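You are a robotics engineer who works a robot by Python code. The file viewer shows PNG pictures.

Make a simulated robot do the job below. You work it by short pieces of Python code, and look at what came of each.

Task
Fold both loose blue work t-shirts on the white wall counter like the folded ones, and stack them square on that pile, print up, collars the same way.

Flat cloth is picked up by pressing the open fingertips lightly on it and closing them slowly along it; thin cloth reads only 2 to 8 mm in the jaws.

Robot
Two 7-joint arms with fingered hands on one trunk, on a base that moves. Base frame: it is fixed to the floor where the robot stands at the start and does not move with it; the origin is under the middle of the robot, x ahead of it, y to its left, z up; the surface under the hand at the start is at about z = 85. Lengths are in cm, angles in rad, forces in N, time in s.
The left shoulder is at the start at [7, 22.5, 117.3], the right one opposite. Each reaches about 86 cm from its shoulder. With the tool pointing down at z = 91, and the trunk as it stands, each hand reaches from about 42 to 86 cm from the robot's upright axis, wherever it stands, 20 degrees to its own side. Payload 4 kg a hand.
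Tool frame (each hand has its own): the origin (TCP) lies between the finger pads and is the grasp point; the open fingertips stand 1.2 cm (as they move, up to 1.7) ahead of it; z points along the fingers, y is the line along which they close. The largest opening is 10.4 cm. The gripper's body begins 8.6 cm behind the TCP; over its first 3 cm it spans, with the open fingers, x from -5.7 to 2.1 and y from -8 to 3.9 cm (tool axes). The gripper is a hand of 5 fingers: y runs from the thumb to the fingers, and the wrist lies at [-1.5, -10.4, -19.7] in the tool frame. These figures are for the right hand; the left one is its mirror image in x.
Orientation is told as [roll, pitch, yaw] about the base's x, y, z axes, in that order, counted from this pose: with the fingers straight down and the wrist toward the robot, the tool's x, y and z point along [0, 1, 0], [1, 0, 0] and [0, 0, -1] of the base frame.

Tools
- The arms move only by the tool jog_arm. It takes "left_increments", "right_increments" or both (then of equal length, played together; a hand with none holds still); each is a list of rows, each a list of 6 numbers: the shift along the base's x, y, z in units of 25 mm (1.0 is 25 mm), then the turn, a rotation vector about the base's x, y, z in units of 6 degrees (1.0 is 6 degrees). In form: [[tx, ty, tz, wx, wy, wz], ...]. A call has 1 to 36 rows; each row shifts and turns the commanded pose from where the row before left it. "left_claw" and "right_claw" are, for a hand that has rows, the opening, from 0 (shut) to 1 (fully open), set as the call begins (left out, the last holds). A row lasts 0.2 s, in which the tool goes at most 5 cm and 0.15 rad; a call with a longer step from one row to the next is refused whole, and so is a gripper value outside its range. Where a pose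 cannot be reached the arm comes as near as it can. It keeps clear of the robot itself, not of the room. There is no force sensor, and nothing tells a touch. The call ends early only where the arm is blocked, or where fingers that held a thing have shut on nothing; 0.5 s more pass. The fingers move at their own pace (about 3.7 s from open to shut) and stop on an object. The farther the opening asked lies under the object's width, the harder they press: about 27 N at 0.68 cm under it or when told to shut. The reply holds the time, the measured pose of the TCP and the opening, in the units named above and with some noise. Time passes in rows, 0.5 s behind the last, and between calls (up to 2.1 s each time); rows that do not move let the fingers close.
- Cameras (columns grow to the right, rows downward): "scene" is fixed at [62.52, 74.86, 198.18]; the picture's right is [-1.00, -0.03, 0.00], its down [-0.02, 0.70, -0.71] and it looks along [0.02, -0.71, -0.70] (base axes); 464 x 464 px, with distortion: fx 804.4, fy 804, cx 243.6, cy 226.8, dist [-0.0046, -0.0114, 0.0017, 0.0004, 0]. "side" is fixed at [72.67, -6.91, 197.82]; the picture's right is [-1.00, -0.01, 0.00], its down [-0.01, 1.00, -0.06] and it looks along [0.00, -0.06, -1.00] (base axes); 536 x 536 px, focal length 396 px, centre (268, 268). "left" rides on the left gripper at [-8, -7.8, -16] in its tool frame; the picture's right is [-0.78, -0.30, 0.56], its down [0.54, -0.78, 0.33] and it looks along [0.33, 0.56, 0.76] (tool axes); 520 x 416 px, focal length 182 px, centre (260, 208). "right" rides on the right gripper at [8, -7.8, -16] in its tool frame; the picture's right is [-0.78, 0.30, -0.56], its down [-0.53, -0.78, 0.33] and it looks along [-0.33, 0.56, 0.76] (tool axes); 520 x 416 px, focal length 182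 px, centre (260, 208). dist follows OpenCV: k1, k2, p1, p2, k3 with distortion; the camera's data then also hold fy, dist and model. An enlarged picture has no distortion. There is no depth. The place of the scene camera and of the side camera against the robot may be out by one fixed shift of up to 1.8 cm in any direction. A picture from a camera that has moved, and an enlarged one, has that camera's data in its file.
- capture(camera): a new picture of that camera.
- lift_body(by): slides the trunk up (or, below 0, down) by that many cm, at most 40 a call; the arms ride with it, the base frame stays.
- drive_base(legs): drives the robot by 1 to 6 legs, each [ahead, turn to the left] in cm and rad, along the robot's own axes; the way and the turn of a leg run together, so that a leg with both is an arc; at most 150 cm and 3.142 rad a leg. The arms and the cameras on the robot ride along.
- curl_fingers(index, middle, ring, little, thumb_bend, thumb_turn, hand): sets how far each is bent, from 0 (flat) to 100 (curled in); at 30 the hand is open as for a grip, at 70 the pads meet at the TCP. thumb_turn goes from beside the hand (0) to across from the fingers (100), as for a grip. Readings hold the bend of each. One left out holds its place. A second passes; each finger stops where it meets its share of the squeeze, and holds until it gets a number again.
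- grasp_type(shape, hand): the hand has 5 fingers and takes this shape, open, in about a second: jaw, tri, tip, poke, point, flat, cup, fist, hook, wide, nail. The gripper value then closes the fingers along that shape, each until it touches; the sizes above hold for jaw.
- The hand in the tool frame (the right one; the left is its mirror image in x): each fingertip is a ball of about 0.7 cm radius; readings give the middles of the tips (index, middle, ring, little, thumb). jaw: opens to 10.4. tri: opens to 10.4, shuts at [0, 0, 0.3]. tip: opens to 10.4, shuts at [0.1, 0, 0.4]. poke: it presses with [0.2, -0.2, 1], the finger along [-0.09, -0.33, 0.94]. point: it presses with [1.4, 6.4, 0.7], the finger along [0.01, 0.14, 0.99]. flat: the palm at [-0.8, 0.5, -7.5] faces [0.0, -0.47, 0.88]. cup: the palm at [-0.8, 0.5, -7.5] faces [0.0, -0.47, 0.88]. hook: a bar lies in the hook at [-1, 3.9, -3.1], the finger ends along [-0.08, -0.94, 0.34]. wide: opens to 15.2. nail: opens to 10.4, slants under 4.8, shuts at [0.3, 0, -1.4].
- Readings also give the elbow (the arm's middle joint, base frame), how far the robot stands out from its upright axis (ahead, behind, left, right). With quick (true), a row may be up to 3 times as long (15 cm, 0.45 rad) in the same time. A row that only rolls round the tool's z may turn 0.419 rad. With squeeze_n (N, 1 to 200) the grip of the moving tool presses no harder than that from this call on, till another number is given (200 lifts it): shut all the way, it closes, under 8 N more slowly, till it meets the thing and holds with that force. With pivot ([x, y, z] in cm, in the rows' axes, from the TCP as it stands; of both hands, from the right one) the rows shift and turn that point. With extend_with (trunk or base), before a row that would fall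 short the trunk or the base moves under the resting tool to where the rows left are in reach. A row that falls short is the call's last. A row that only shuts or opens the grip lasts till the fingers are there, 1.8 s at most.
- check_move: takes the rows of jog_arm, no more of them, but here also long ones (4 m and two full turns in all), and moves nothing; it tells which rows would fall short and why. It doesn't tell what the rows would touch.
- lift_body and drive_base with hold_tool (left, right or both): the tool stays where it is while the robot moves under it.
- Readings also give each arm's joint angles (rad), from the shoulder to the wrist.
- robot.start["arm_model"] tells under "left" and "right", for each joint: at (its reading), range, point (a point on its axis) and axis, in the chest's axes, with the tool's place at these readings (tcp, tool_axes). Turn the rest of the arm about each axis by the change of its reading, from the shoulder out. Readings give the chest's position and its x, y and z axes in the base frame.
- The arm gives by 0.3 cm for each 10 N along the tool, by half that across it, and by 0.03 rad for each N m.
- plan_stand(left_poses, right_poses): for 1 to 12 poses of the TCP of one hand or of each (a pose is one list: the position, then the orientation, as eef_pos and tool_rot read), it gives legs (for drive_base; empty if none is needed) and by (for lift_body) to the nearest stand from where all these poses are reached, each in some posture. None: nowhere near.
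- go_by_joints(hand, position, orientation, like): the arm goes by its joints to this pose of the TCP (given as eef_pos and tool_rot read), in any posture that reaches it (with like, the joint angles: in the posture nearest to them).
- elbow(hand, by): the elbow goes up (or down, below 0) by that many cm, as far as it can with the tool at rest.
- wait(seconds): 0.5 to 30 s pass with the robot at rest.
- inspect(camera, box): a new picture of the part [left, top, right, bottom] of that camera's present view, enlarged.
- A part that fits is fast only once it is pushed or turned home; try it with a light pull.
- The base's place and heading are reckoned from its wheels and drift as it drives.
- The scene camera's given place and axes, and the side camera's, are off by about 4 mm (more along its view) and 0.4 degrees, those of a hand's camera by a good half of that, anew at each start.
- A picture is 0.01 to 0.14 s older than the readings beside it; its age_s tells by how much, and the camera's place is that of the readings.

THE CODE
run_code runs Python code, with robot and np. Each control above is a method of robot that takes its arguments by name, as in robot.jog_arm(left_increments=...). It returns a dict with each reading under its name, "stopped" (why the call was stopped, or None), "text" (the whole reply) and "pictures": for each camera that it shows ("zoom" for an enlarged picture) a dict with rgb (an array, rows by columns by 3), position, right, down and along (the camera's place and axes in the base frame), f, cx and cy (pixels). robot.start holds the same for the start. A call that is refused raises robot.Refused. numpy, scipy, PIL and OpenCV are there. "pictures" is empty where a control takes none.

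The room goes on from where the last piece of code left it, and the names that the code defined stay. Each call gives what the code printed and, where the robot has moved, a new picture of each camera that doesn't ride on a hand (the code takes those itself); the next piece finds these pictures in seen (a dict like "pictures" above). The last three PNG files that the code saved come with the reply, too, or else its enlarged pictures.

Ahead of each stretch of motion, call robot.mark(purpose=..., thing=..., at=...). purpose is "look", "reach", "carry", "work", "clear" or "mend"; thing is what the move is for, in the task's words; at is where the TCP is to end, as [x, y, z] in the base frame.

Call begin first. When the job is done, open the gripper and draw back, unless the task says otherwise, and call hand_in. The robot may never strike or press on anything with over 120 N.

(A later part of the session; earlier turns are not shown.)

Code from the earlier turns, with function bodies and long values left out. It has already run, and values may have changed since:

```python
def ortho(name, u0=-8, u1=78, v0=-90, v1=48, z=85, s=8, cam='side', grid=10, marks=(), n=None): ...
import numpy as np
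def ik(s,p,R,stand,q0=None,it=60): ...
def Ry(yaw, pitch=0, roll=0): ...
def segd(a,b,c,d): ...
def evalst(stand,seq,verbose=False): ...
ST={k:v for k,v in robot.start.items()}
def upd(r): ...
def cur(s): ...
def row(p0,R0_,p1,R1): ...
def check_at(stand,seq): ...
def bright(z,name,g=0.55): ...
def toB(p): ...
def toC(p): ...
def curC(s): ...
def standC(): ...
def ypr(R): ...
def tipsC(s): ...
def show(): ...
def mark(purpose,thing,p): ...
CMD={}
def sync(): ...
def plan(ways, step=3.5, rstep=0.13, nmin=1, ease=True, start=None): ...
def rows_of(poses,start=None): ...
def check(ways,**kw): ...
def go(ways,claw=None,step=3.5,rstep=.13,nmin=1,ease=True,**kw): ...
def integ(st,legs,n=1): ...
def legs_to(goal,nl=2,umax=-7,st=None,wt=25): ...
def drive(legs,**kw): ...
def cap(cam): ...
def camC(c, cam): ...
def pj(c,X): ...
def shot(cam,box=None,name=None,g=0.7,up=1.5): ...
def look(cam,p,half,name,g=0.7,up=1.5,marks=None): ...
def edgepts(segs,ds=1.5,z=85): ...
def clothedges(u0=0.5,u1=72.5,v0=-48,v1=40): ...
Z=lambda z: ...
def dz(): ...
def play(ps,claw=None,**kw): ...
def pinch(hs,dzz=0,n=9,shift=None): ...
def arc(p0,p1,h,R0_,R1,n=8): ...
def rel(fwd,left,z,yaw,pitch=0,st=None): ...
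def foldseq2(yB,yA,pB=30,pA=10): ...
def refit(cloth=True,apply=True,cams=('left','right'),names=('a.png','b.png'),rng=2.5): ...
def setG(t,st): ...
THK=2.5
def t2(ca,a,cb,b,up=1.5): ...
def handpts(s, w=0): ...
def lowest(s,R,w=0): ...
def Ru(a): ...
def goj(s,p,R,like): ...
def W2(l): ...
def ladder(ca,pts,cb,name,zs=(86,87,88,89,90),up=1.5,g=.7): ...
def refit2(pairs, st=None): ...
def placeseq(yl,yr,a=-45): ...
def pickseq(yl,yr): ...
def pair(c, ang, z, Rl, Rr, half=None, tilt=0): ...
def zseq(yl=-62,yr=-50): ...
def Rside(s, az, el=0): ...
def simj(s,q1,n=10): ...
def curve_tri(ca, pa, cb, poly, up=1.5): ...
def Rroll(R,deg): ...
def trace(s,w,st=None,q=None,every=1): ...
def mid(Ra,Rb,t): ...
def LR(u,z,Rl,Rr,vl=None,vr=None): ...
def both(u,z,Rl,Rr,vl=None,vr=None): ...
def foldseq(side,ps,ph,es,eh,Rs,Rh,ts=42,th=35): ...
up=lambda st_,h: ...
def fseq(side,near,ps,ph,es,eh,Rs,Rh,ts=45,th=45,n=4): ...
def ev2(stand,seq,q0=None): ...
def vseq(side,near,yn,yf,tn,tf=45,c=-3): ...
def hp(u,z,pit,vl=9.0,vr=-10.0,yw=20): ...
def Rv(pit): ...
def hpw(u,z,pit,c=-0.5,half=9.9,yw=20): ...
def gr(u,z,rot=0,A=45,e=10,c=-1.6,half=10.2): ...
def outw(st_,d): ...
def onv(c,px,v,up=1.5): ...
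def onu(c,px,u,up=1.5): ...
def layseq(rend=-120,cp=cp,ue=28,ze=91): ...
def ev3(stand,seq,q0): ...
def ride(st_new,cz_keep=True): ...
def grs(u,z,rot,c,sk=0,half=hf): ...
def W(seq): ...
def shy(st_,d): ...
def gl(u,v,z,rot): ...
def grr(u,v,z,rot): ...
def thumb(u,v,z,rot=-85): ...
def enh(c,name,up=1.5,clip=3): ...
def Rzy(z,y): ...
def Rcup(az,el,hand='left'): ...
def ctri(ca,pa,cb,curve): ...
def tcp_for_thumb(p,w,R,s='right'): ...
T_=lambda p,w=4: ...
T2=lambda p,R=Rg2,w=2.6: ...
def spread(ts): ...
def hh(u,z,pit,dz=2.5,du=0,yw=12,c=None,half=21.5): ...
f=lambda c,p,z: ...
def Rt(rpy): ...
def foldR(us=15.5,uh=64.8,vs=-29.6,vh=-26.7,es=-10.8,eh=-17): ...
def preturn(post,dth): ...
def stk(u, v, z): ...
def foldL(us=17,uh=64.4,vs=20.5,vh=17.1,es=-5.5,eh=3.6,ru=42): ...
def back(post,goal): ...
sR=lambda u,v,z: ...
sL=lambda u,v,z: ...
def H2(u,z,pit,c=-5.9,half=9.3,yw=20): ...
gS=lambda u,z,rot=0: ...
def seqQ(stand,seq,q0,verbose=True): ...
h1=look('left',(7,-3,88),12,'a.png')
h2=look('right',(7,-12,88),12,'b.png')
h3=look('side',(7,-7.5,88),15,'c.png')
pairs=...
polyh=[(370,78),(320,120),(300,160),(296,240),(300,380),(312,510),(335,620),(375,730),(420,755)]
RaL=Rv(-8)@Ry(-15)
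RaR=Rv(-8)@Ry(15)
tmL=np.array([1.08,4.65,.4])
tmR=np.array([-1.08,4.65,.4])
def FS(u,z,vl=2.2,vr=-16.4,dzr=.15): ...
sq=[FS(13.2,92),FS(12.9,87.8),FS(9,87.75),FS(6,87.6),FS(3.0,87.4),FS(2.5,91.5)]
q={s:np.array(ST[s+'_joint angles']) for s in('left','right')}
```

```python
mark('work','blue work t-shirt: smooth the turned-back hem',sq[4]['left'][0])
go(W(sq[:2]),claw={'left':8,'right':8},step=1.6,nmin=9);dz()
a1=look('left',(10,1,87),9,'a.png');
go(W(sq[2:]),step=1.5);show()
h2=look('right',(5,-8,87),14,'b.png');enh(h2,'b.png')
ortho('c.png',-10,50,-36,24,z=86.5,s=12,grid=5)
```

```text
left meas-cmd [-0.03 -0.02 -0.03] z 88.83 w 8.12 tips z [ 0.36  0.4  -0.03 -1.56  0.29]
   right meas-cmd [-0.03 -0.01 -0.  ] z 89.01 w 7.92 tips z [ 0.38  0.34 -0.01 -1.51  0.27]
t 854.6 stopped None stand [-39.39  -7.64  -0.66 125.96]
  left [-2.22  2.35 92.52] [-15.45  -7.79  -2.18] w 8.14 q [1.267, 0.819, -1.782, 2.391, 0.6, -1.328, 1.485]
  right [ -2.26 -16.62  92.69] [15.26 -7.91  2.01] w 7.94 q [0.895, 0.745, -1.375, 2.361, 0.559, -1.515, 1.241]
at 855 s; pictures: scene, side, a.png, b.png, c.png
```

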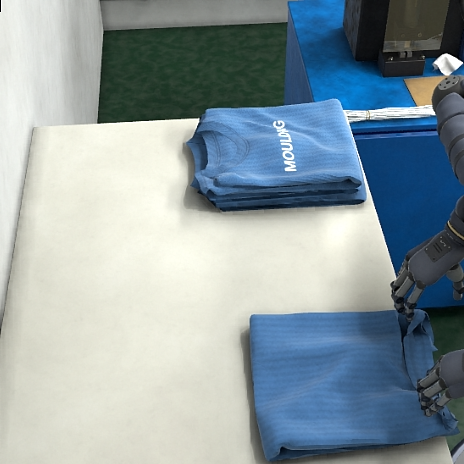

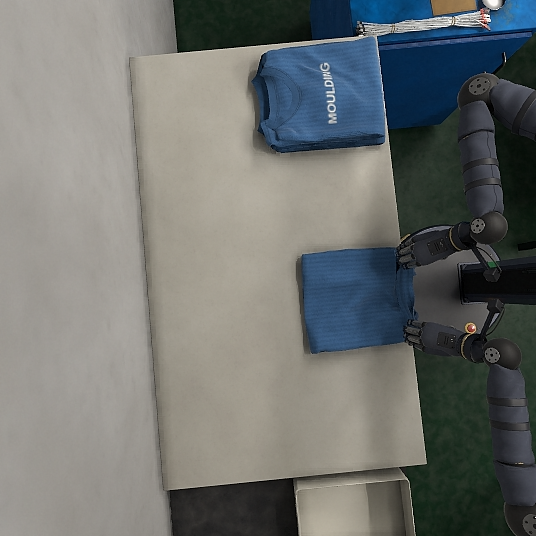

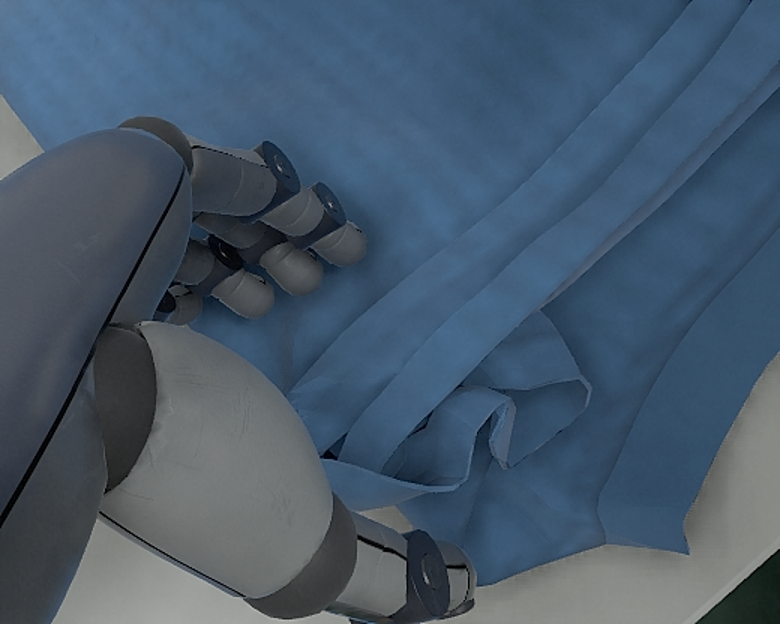

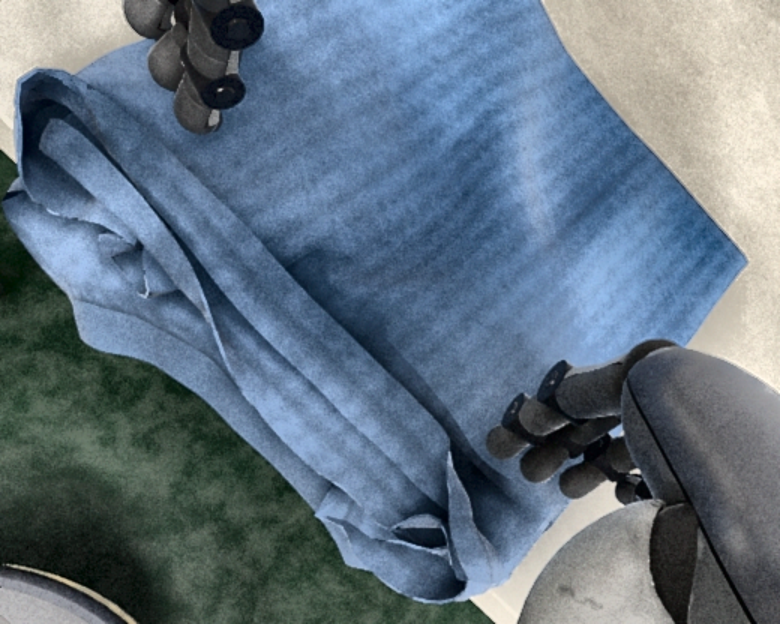

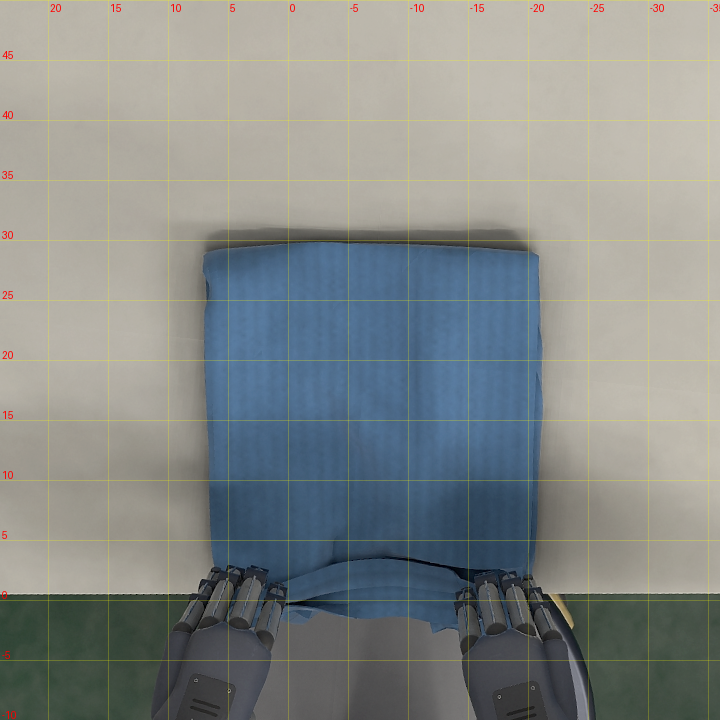

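```python
h1=look('left',(1,-3,87),12,'a.png');enh(h1,'a.png')
h2=look('right',(1,-12,87),12,'b.png');enh(h2,'b.png')
h3=look('scene',(2,-7.5,87),13,'c.png');enh(h3,'c.png')
print(np.round(h1['position'],1),np.round(h2['position'],1))
```

```text
[ -9.5  -3.3 109.7] [ -9.6 -10.8 109.8]
at 855 s; pictures: a.png, b.png, c.png
```

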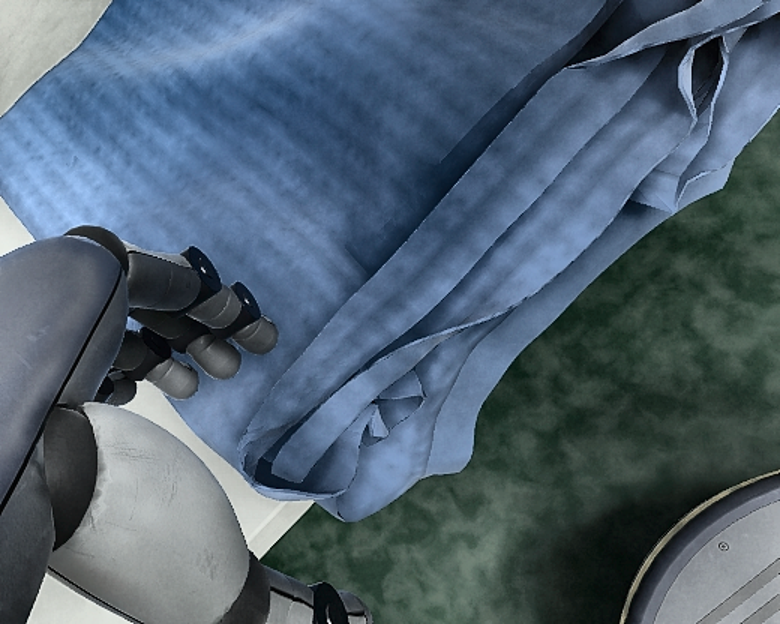

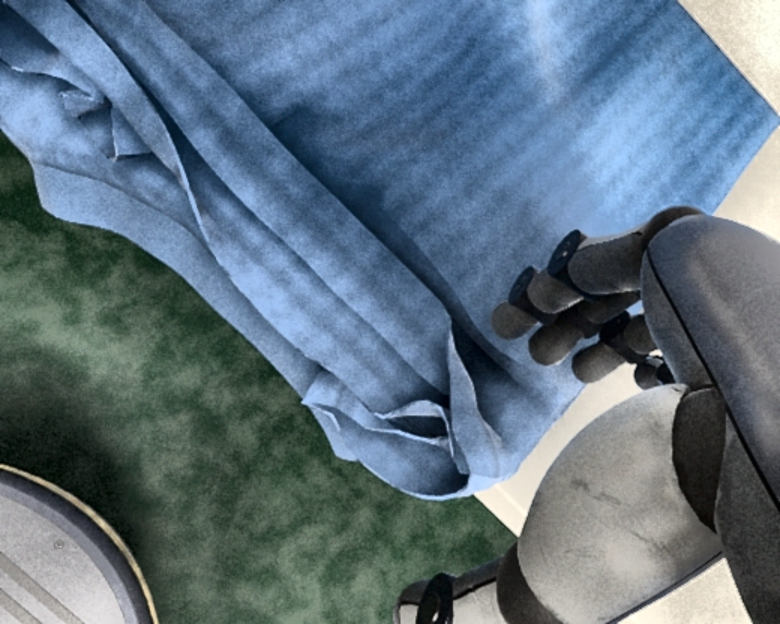

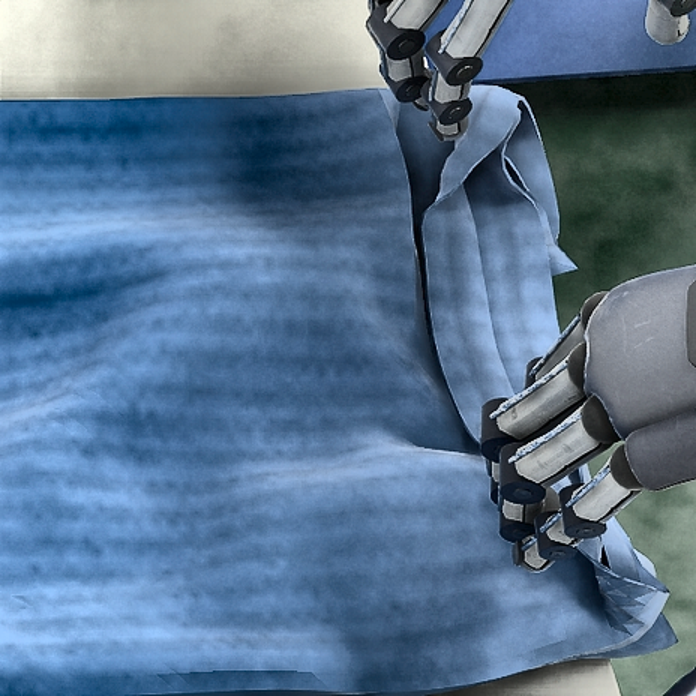

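```python
def fin(s,w): return np.array([0.25 if s=='left' else -0.25,0.66+w/2,.4])
def thb(w): return np.array([0,-(0.8+w/2),.3])
YW={'left':-33,'right':33};th0={'left':np.array([4.0,-0.6,87.55]),'right':np.array([4.5,-13.6,87.6])}
F0={}
for s in YW:
    R_=Ry(YW[s],-10);F0[s]=th0[s]-R_@thb(2.5)+R_@fin(s,2.5)
print(F0)
def PS(w,pit,du=0,dz_=0):
    return {s:(F0[s]+[du,0,dz_]-Ry(YW[s],pit)@fin(s,w),Ry(YW[s],pit)) for s in YW}
sweep=[]
for k in range(1,16):
    w=min(10.4,2.5+.56*k);gap=w+1.46
    dzt=np.interp(w,[2.5,6,10.4],[.75,.55,.1])
    sweep.append(PS(w,-np.degrees(np.arcsin((dzt-.1)/gap)),-0.02*k))
for k in (0,4,9,14):
    w=min(10.4,2.5+.56*(k+1));p,R=sweep[k]['left'];print(np.round(p+R@thb(w),1),np.round(p+R@fin('left',w),1),ypr(R))
app=[PS(2.5,-10,0,4.5),PS(2.5,-10)]
drag=[{s:(sweep[-1][s][0]+[-4.0,0,0],sweep[-1][s][1]) for s in YW}]
print(check(W(app+[sweep[5],sweep[-1]]+drag+[up(drag[0],4)])))
```

```text
{'left': array([ 7.39, -2.5 , 86.76]), 'right': array([  7.89, -11.7 ,  86.81])}
[ 3.5 -0.3 87.5] [ 7.4 -2.5 86.8] [-33.    -7.86   0.  ]
[ 1.5  1.  87.4] [ 7.3 -2.5 86.8] [-33.    -4.16   0.  ]
[-1.   2.5 87.1] [ 7.2 -2.5 86.8] [-33.    -1.41   0.  ]
[-3.   3.7 86.9] [ 7.1 -2.5 86.8] [-33.  -0.   0.]
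every row is in reach
at 855 s; pictures: scene, side
```

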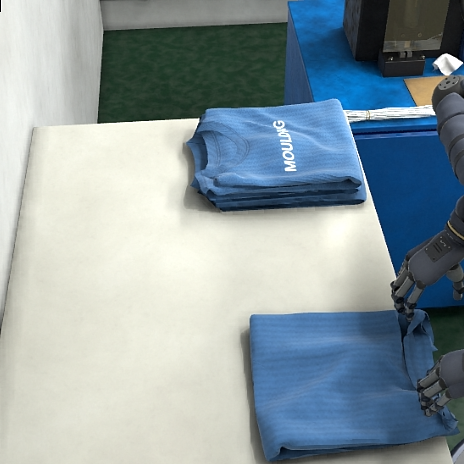

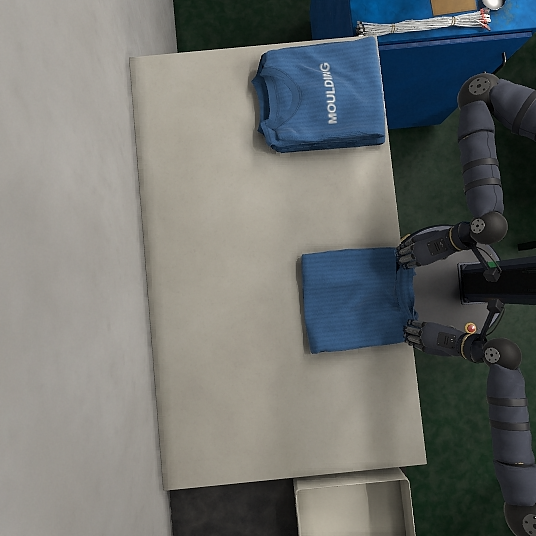

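```python
mark('work','blue work t-shirt: pin it and sweep the hem out',sweep[-1]['left'][0])
go(W(app),claw={'left':2.5,'right':2.5},step=1.2,nmin=11);dz()
h1=look('left',(3,-2,87),9,'a.png');h2=look('right',(3,-13,87),9,'b.png');h3=look('scene',(3,-7.5,88),13,'c.png')
print(tipsC('left'),tipsC('right'))
```

```text
left meas-cmd [-0.1  -0.04  0.01] z 87.5 w 2.48 tips z [ 0.4   0.36  0.04 -1.2   0.31]
   right meas-cmd [-0.03  0.01  0.07] z 87.61 w 2.44 tips z [ 0.41  0.35  0.01 -1.23  0.31]
[[ 6.85 -3.27 86.77]
 [ 7.73 -1.84 86.81]
 [ 8.74 -0.47 87.12]
 [ 9.92  0.41 88.28]
 [ 3.96 -0.65 87.54]] [[  7.34 -10.98  86.88]
 [  8.48 -12.28  86.9 ]
 [  9.27 -13.69  87.27]
 [ 10.58 -14.78  88.44]
 [  4.48 -13.59  87.66]]
at 859 s; pictures: scene, side, a.png, b.png, c.png
```

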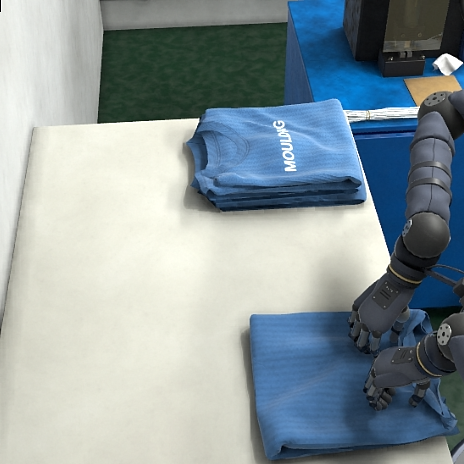

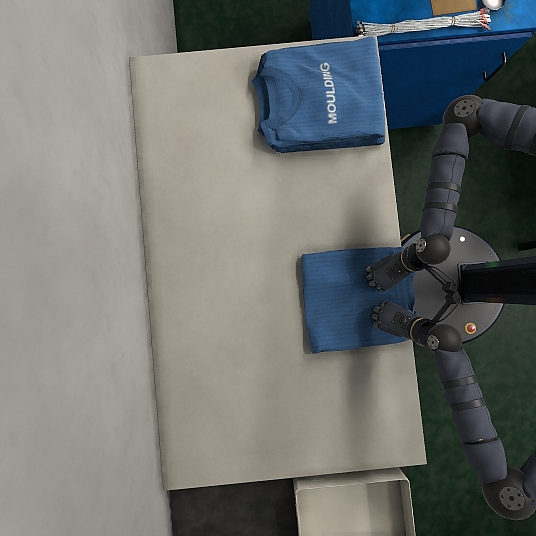

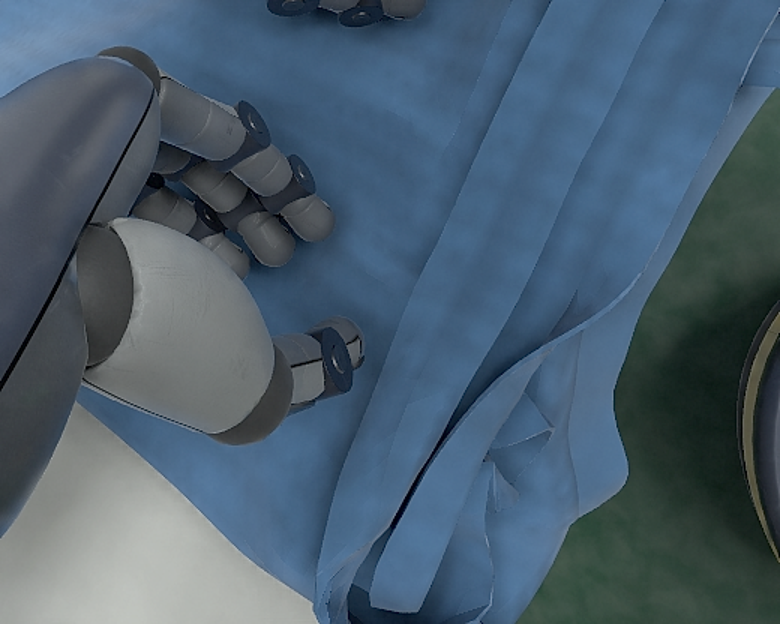

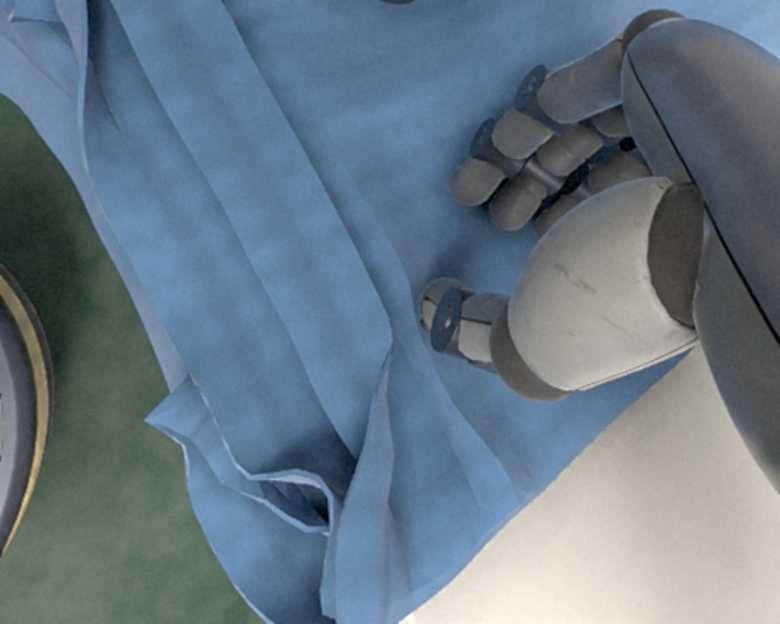

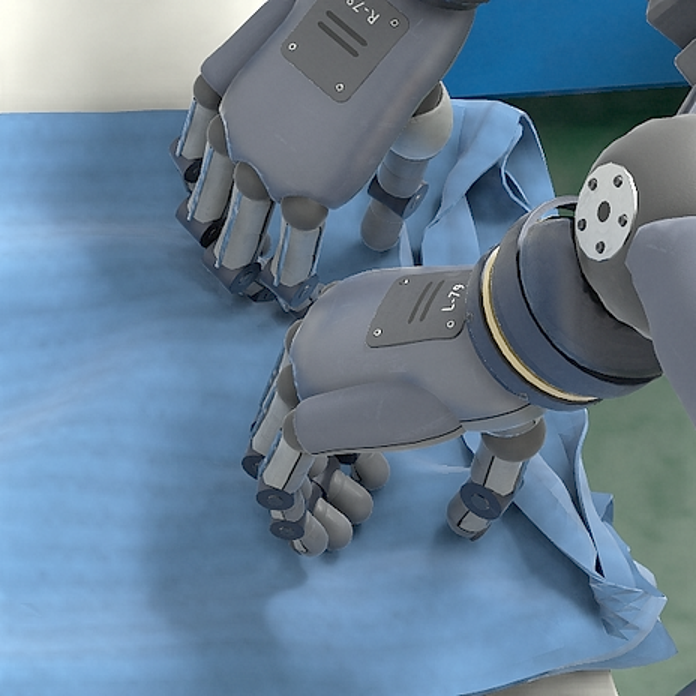

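```python
go(W([PS(2.5,-11,0,-.4)]),nmin=2,ease=False)
sweep=[]
for k in range(1,16):
    w=min(10.4,2.5+.56*k);gap=w+1.46
    dzt=np.interp(w,[2.5,6,10.4],[.85,.7,.2])
    sweep.append(PS(w,-np.degrees(np.arcsin((dzt-.1)/gap)),-0.02*k,-.4))
play(W(sweep),claw={'left':10.4,'right':10.4});dz()
h1=look('left',(0,-3,87),12,'a.png');h2=look('right',(0,-12,87),12,'b.png');ortho('c.png',-14,40,-32,20,z=86.5,s=12,grid=5)
```

```text
left meas-cmd [-0.02  0.03  0.05] z 86.86 w 9.4 tips z [ 0.16  0.41  0.03 -1.86  0.1 ]
   right meas-cmd [0.03 0.08 0.19] z 87.05 w 9.96 tips z [ 0.5   0.38  0.   -1.86  0.19]
at 865 s; pictures: scene, side, a.png, b.png, c.png
```

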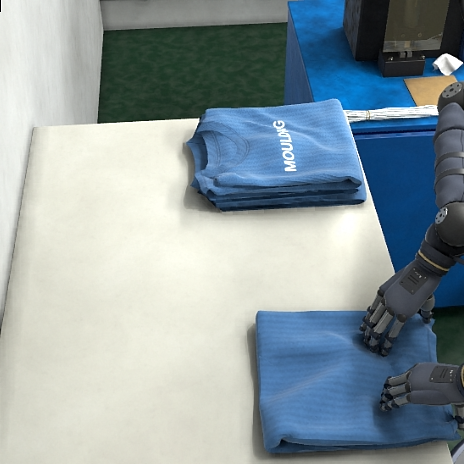

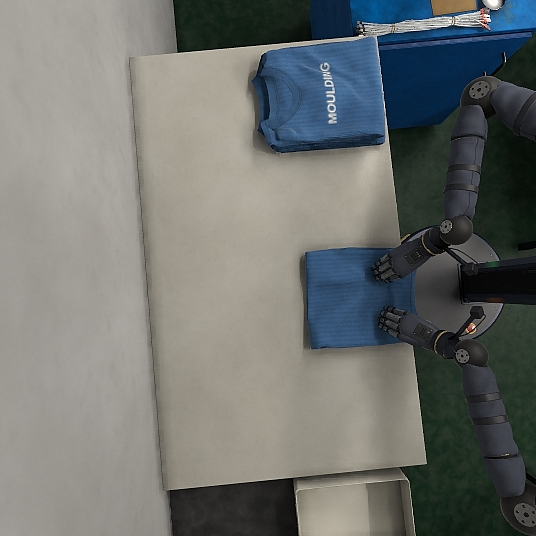

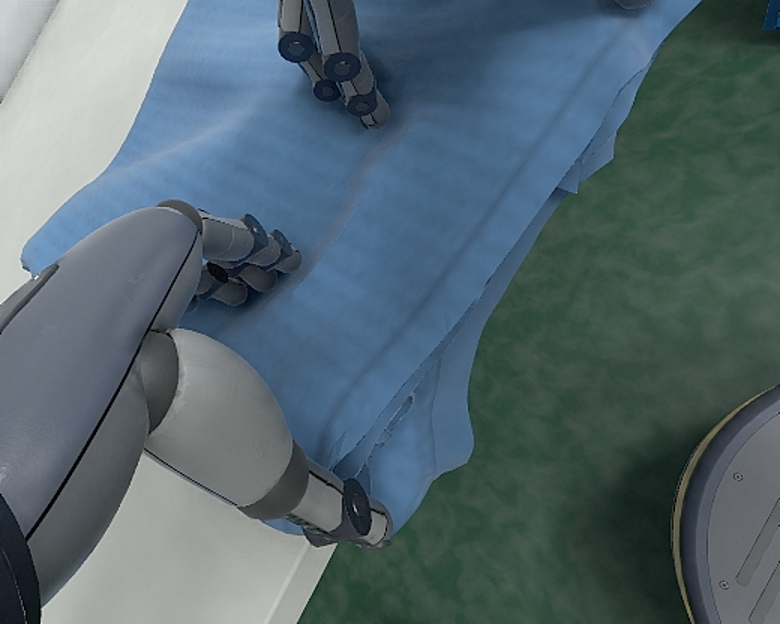

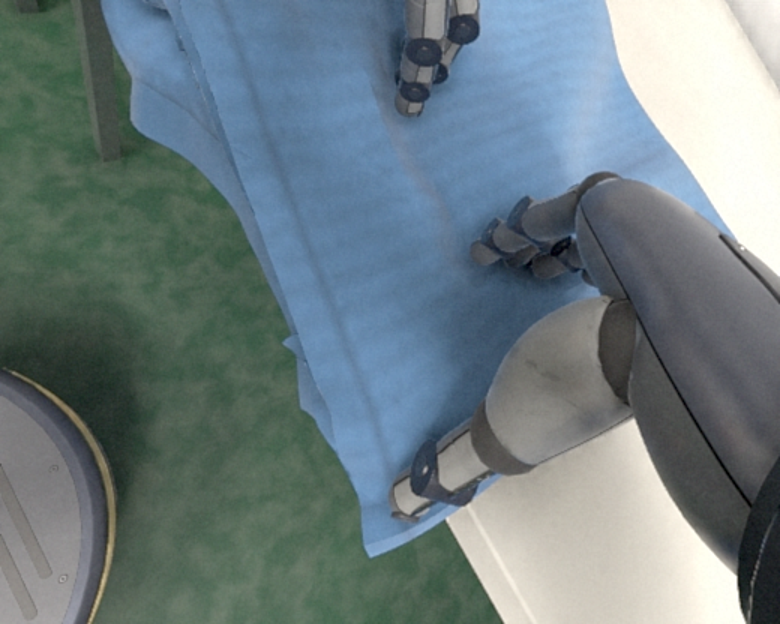

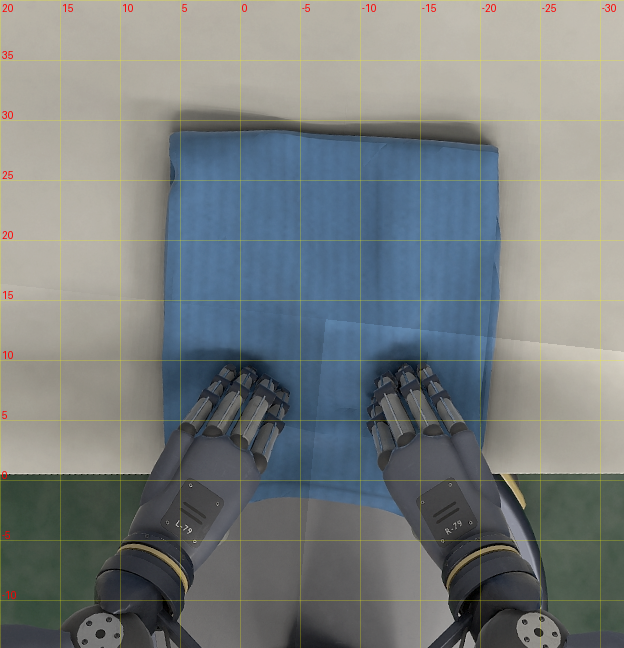

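```python
dl={'left':[(CMD['left'][0]+[-3.8,0,0],CMD['left'][1])],'right':[(CMD['right'][0]+[-3.3,0,0.05],CMD['right'][1])]}
cP=-7.4
pg=outw(gr(-2.4,85.4,c=cP),9)
w={'left':[(dl['left'][0][0]+[0,0.8,4.5],Ry(-33,3)),((-4.5,cP+17.6,92),Ry(-38,48)),pg['left']],'right':[(dl['right'][0][0]+[0,-0.8,4.5],Ry(33,3)),((-4.5,cP-17.6,92),Ry(38,48)),pg['right']]}
t=check({s:dl[s]+w[s]+[gr(-2.4,85.4,c=cP)[s]] for s in w});print(t)
if 'every row' in t:
    mark('work','folded t-shirt: slide it to the edge',dl['left'][0][0])
    go(dl,step=1.2);dz()
    ortho('a.png',-14,40,-32,20,z=86.5,s=12,grid=5)
    mark('reach','folded t-shirt: both corners of its open end',(-2.3,cP+10.15,84))
    go(w,step=2.5,rstep=0.11);show()
    cL=shot('left',None,'a.png');cR=shot('right',None,'b.png')
    ortho('c.png',-16,32,-36,24,z=85,s=12,grid=2)
```

```text
every row is in reach
   left meas-cmd [-0.05  0.02  0.05] z 86.86 w 9.36 tips z [ 0.16  0.33  0.03 -1.86  0.1 ]
   right meas-cmd [0.02 0.01 0.16] z 87.07 w 10.12 tips z [ 0.5   0.42  0.   -1.86  0.19]
t 872.5 stopped None stand [-39.39  -7.64  -0.66 126.01]
  left [-8.77  9.09 86.98] [-46.39  80.1    1.09] w 9.42 q [0.379, 0.967, -1.834, 1.578, -2.239, -1.573, 2.768]
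  right [ -8.72 -23.93  86.98] [46.03 79.98 -0.92] w 10.16 q [0.044, 0.951, -1.326, 1.576, -2.471, -1.386, 2.941]
at 874 s; pictures: scene, side, a.png, b.png, c.png
```

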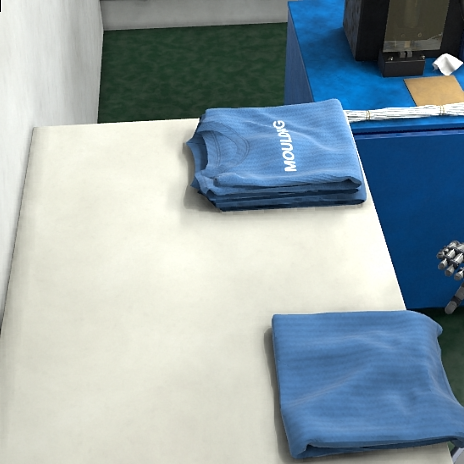

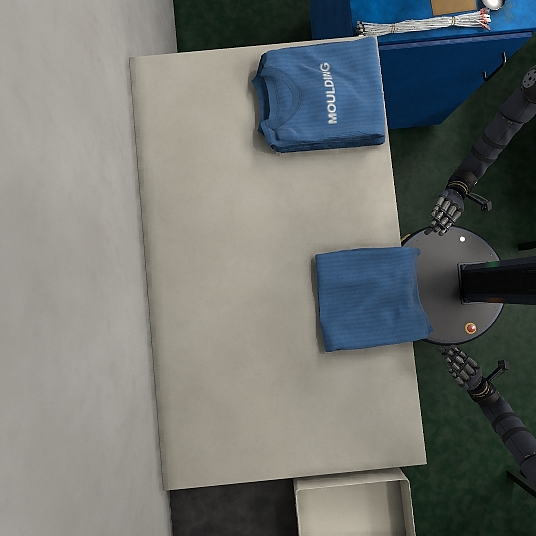

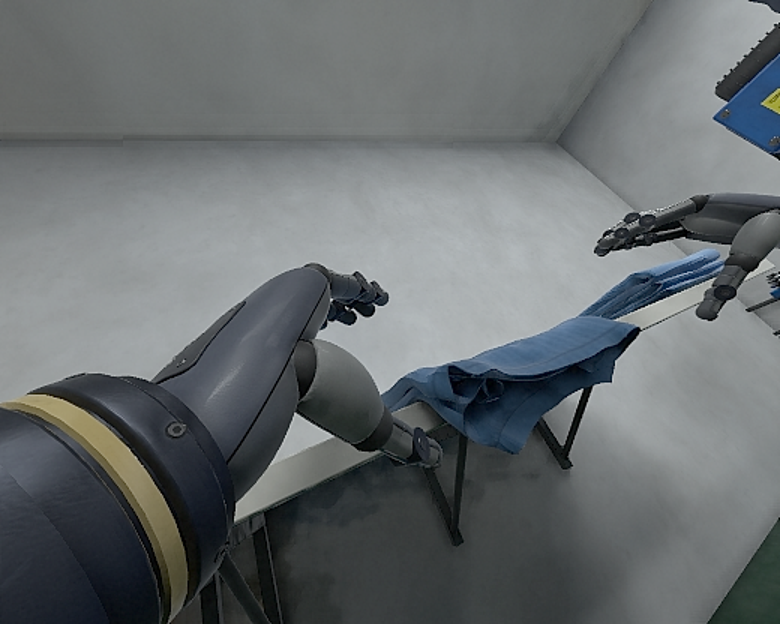

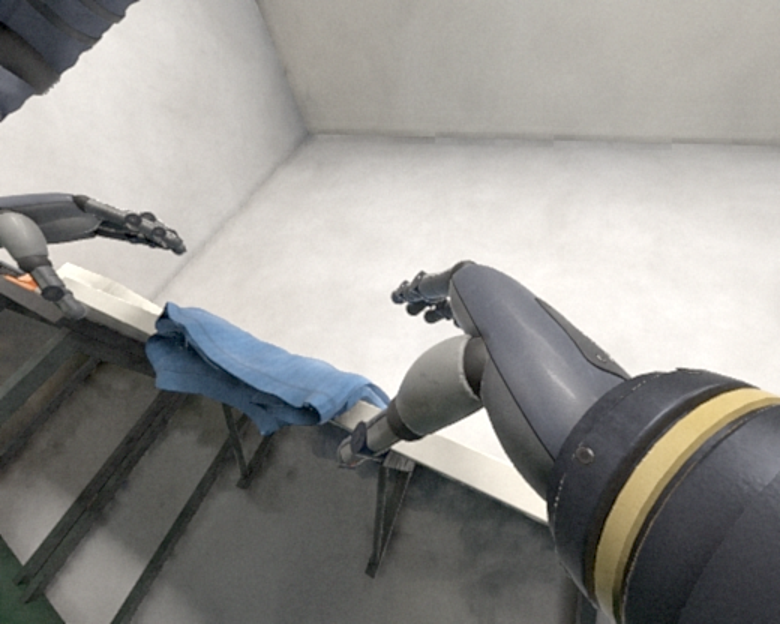

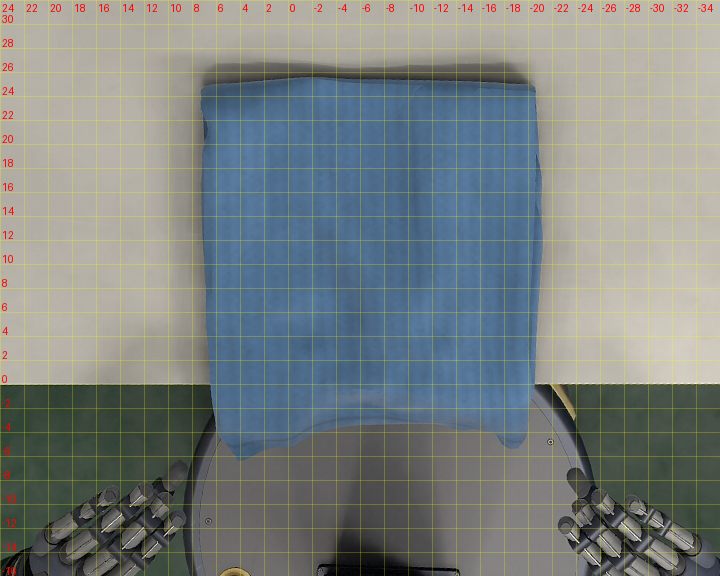

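```python
cL=shot('left',[255,175,445,327],'a.png',g=0.55);cR=shot('right',[75,180,275,340],'b.png',g=0.7)
print(np.round(cL['position'],1),np.round(cR['position'],1),THK)
cO=look('side',(-3,-7,85),20,'c.png',marks=list(tipsC('left'))+list(tipsC('right')))
```

```text
[-26.4  15.5  82. ] [-26.5 -30.4  82. ] 2.5
at 876 s; pictures: a.png, b.png, c.png
```

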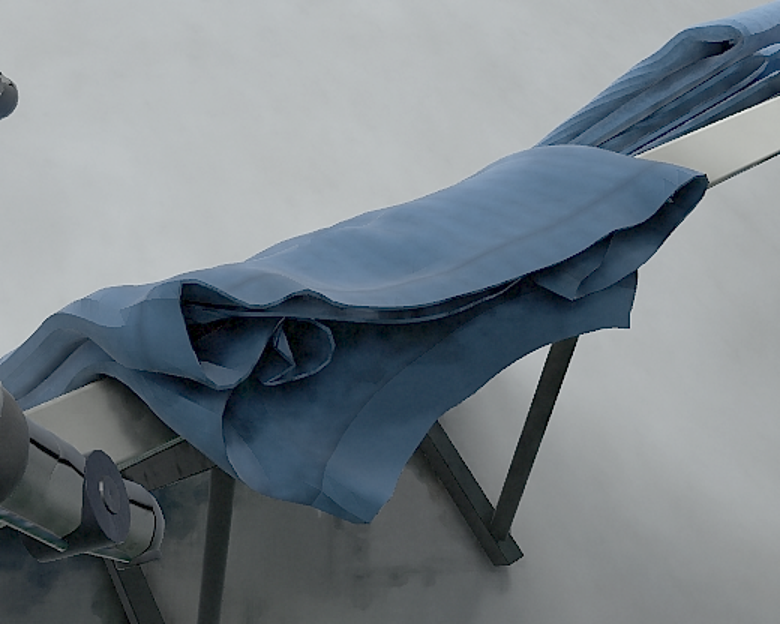

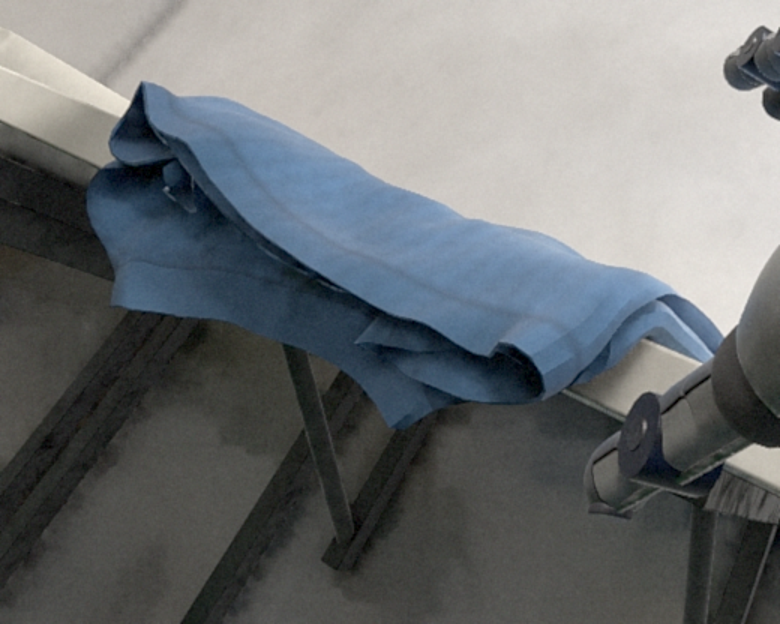

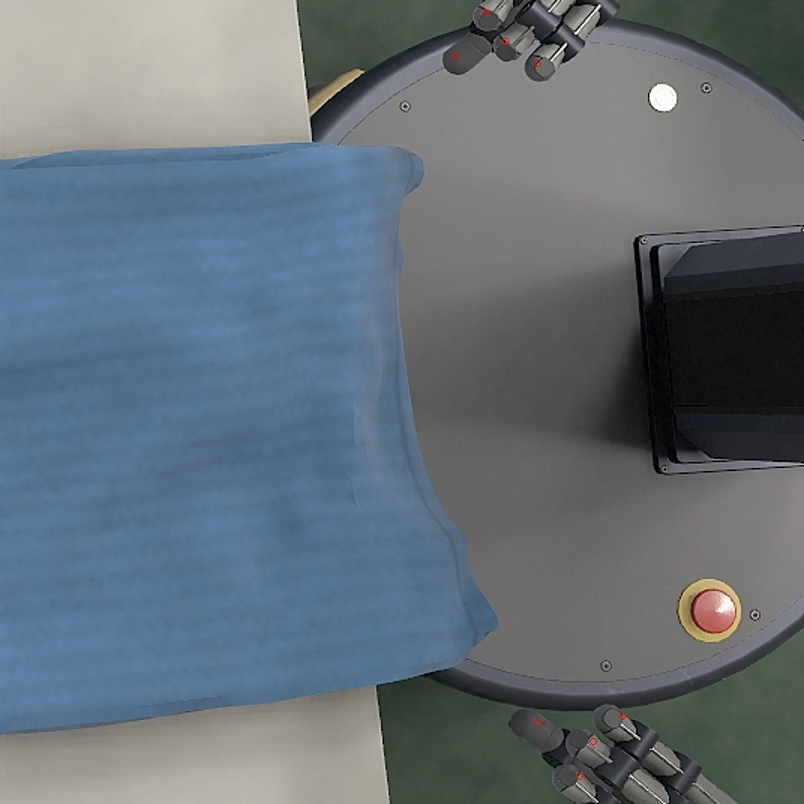

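```python
for n,a,b in [('neckL',(369,523),(112,305)),('neckR',(630,327),(392,430)),('hemL',(181,282),(143,81)),('hemR',(706,178),(535,365)),('flapR',(575,300),(358,343)),('collarL',(315,508),(116,265)),('shR',(640,270),(465,402))]:
    print(n,t2(cL,a,cR,b))
print('shL',[onv(cL,(232,476),v) for v in (4.6,5.2,5.8)],'edge',onv(cL,(180,437),5.8),onv(cL,(110,376),6.2))
print('shR',[onv(cR,(530,403),v) for v in (-18.5,-19.3)],onv(cR,(590,378),-19.6),onv(cR,(645,338),-19.8))
print('table top edge',onu(cL,(40,403),0),onu(cL,(720,127),0),onu(cR,(700,362),0),'bottom',onu(cL,(130,462),0),onu(cR,(600,408),0))
for s in('left','right'):print(s,np.round(tipsC(s),1).tolist())
for s in('left','right'):
    R_=gr(0,0)[s][1];print(s,np.round(R_@[0,-6,.2],2),np.round(R_@[0,5.9,.3],2))
```

```text
neckL (array([-3.4,  0.5, 77.7]), np.float64(0.05))
neckR (array([ -3.3, -14.3,  78.7]), np.float64(0.13))
hemL (array([-6.3,  4.1, 85.9]), np.float64(0.07))
hemR (array([ -6.1, -19.5,  82.3]), np.float64(0.06))
flapR (array([ -4.1, -11.8,  80.5]), np.float64(0.05))
collarL (array([-3.3,  1.9, 78.8]), np.float64(0.3))
shR (array([ -3.6, -16.4,  80.4]), np.float64(0.04))
shL [array([-4.6,  4.6, 80.6]), array([-5.8,  5.2, 80.6]), array([-7. ,  5.8, 80.7])] edge [-5.2  5.8 82.1] [-3.3  6.2 84.5]
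shR [array([ -3.3, -18.5,  81.2]), array([ -4.9, -19.3,  81.3])] [ -2.3 -19.6  82.7] [  0.4 -19.8  84.9]
table top edge [ 0.   7.7 85. ] [  0.  -34.2  84.5] [  0.  -22.3  84.9] bottom [ 0.   5.5 82. ] [  0.  -19.5  82. ]
left [[-8.4, 7.8, 92.8], [-7.0, 8.8, 92.7], [-6.1, 10.3, 92.9], [-6.3, 12.7, 93.0], [-9.4, 9.8, 81.0]]
right [[-8.2, -22.5, 92.7], [-6.9, -23.7, 92.7], [-6.0, -25.2, 92.9], [-6.2, -27.6, 92.9], [-9.3, -24.6, 81.0]]
left [-0.6   0.6  -5.94] [ 0.93 -0.93  5.76]
right [-0.6  -0.6  -5.94] [0.93 0.93 5.76]
at 876 s; pictures: none, as the robot has not moved
```

```python
cG,hG=-7.25,9.45
g0=gr(-1.0,82.95,c=cG,half=hG)
pre={s:(g0[s][0]+np.array([-4.6,5.2*(1 if s=='left' else -1),0.3]),g0[s][1]) for s in g0}
g1=gr(-2.3,86.1,c=cG,half=hG)
hang=[gr(4,98,-30,c=cG,half=hG),gr(10,121,-80,c=cG,half=hG)]
t=check(W([pre,g0,g1]+hang));print(t)
if 'every row' in t:
    go(W([pre,g0]),claw={'left':10.4,'right':10.4},step=1.5);dz();show()
    for s in g0:print(s,np.round(tipsC(s),1).tolist())
    cL=shot('left',[190,150,430,342],'a.png',g=0.55);cR=shot('right',[90,150,330,342],'b.png',g=0.7)
    ortho('c.png',-16,14,-31,17,z=86,s=16,grid=2)
```

```text
every row is in reach
   left meas-cmd [-0.08  0.04 -0.03] z 82.92 w 9.42 tips z [ 0.16  0.45  0.03 -1.86  0.1 ]
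   right meas-cmd [-0.03 -0.02 -0.04] z 82.91 w 10.16 tips z [ 0.32  0.45  0.   -1.86  0.19]
t 880.7 stopped None stand [-39.39  -7.64  -0.66 125.96]
  left [-1.08  2.24 82.92] [-46.27  80.1    1.2 ] w 9.42 q [0.443, 0.705, -1.773, 1.333, -2.152, -1.475, 2.838]
  right [ -1.03 -16.72  82.91] [45.92 79.81 -0.8 ] w 10.16 q [0.305, 0.686, -1.517, 1.326, -2.332, -1.342, 2.929]
left [[-0.7, 0.9, 88.7], [0.7, 1.9, 88.7], [1.6, 3.4, 88.9], [1.4, 5.9, 88.9], [-1.7, 2.9, 77.0]]
right [[-0.5, -15.3, 88.7], [0.8, -16.5, 88.6], [1.7, -17.9, 88.8], [1.5, -20.4, 88.8], [-1.6, -17.4, 76.9]]
at 882 s; pictures: scene, side, a.png, b.png, c.png
```

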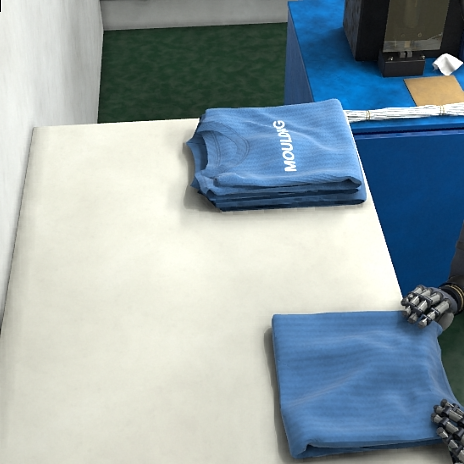

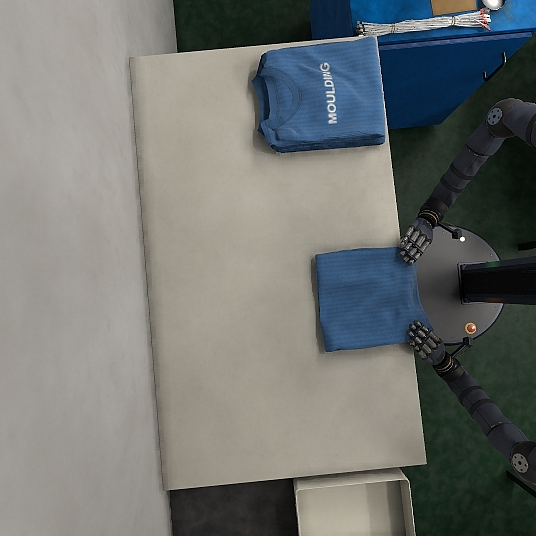

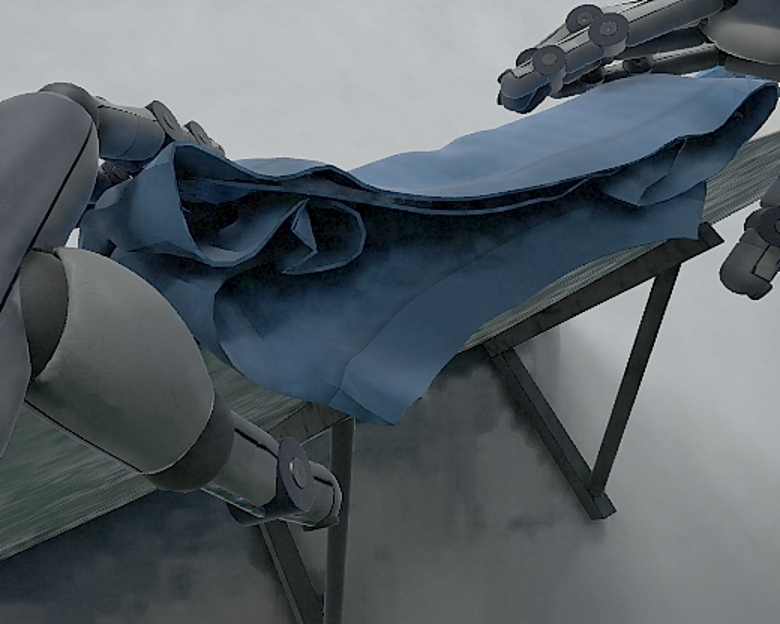

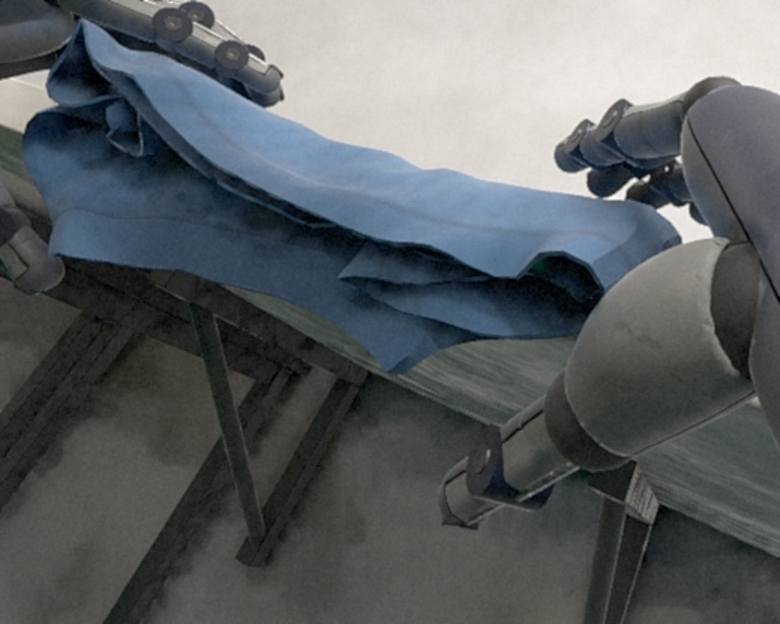

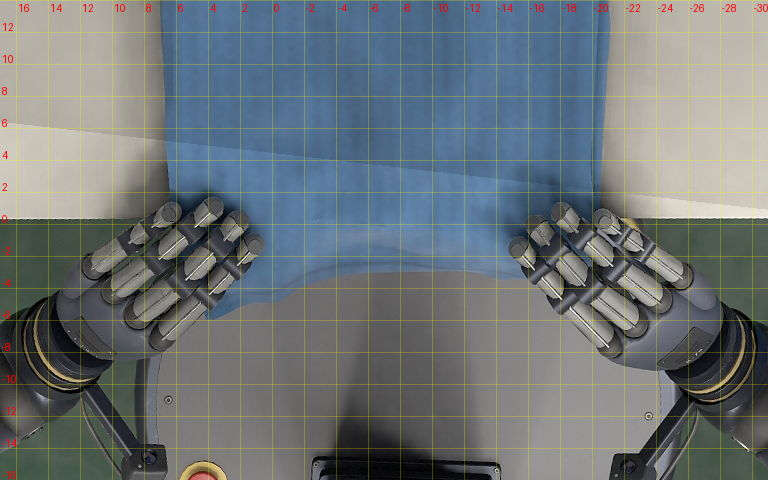

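```python
ps={}
for s in('left','right'):
    p0,R_=CMD[s];ps[s]=[]
    for k in range(1,20):
        a=np.clip((k-2)/8,0,1);b=min(1,k/16)
        ps[s].append((np.array([p0[0]+(-2.3-p0[0])*a,p0[1],p0[2]+(86.1-p0[2])*b]),R_))
play(ps,claw={'left':0,'right':0});dz()
for s in g0:print(s,np.round(tipsC(s),1).tolist(),ST[s+'_bend'])
cL=shot('left',[190,150,430,342],'a.png',g=0.55);cR=shot('right',[90,150,330,342],'b.png',g=0.7)
ortho('c.png',-16,30,-31,17,z=86,s=14,grid=2)
```

```text
left meas-cmd [-0.09 -0.    0.13] z 86.23 w 0.0 tips z [ 0.54  0.51  0.12 -1.21  0.34]
   right meas-cmd [-0.09 -0.06  0.12] z 86.22 w 0.0 tips z [ 0.39  0.4   0.13 -1.24  0.42]
left [[-2.4, 1.3, 86.8], [-1.1, 2.6, 86.6], [-0.3, 4.0, 86.6], [-0.1, 6.1, 86.5], [-2.4, 2.1, 84.8]] [67.0, 70.0, 71.0, 72.0, 70.0, 100.0]
right [[-2.3, -16.2, 86.5], [-1.3, -17.2, 86.6], [-0.3, -18.6, 86.4], [-0.2, -20.6, 86.7], [-2.2, -16.7, 84.7]] [69.0, 71.0, 71.0, 72.0, 67.0, 100.0]
at 889 s; pictures: scene, side, a.png, b.png, c.png
```

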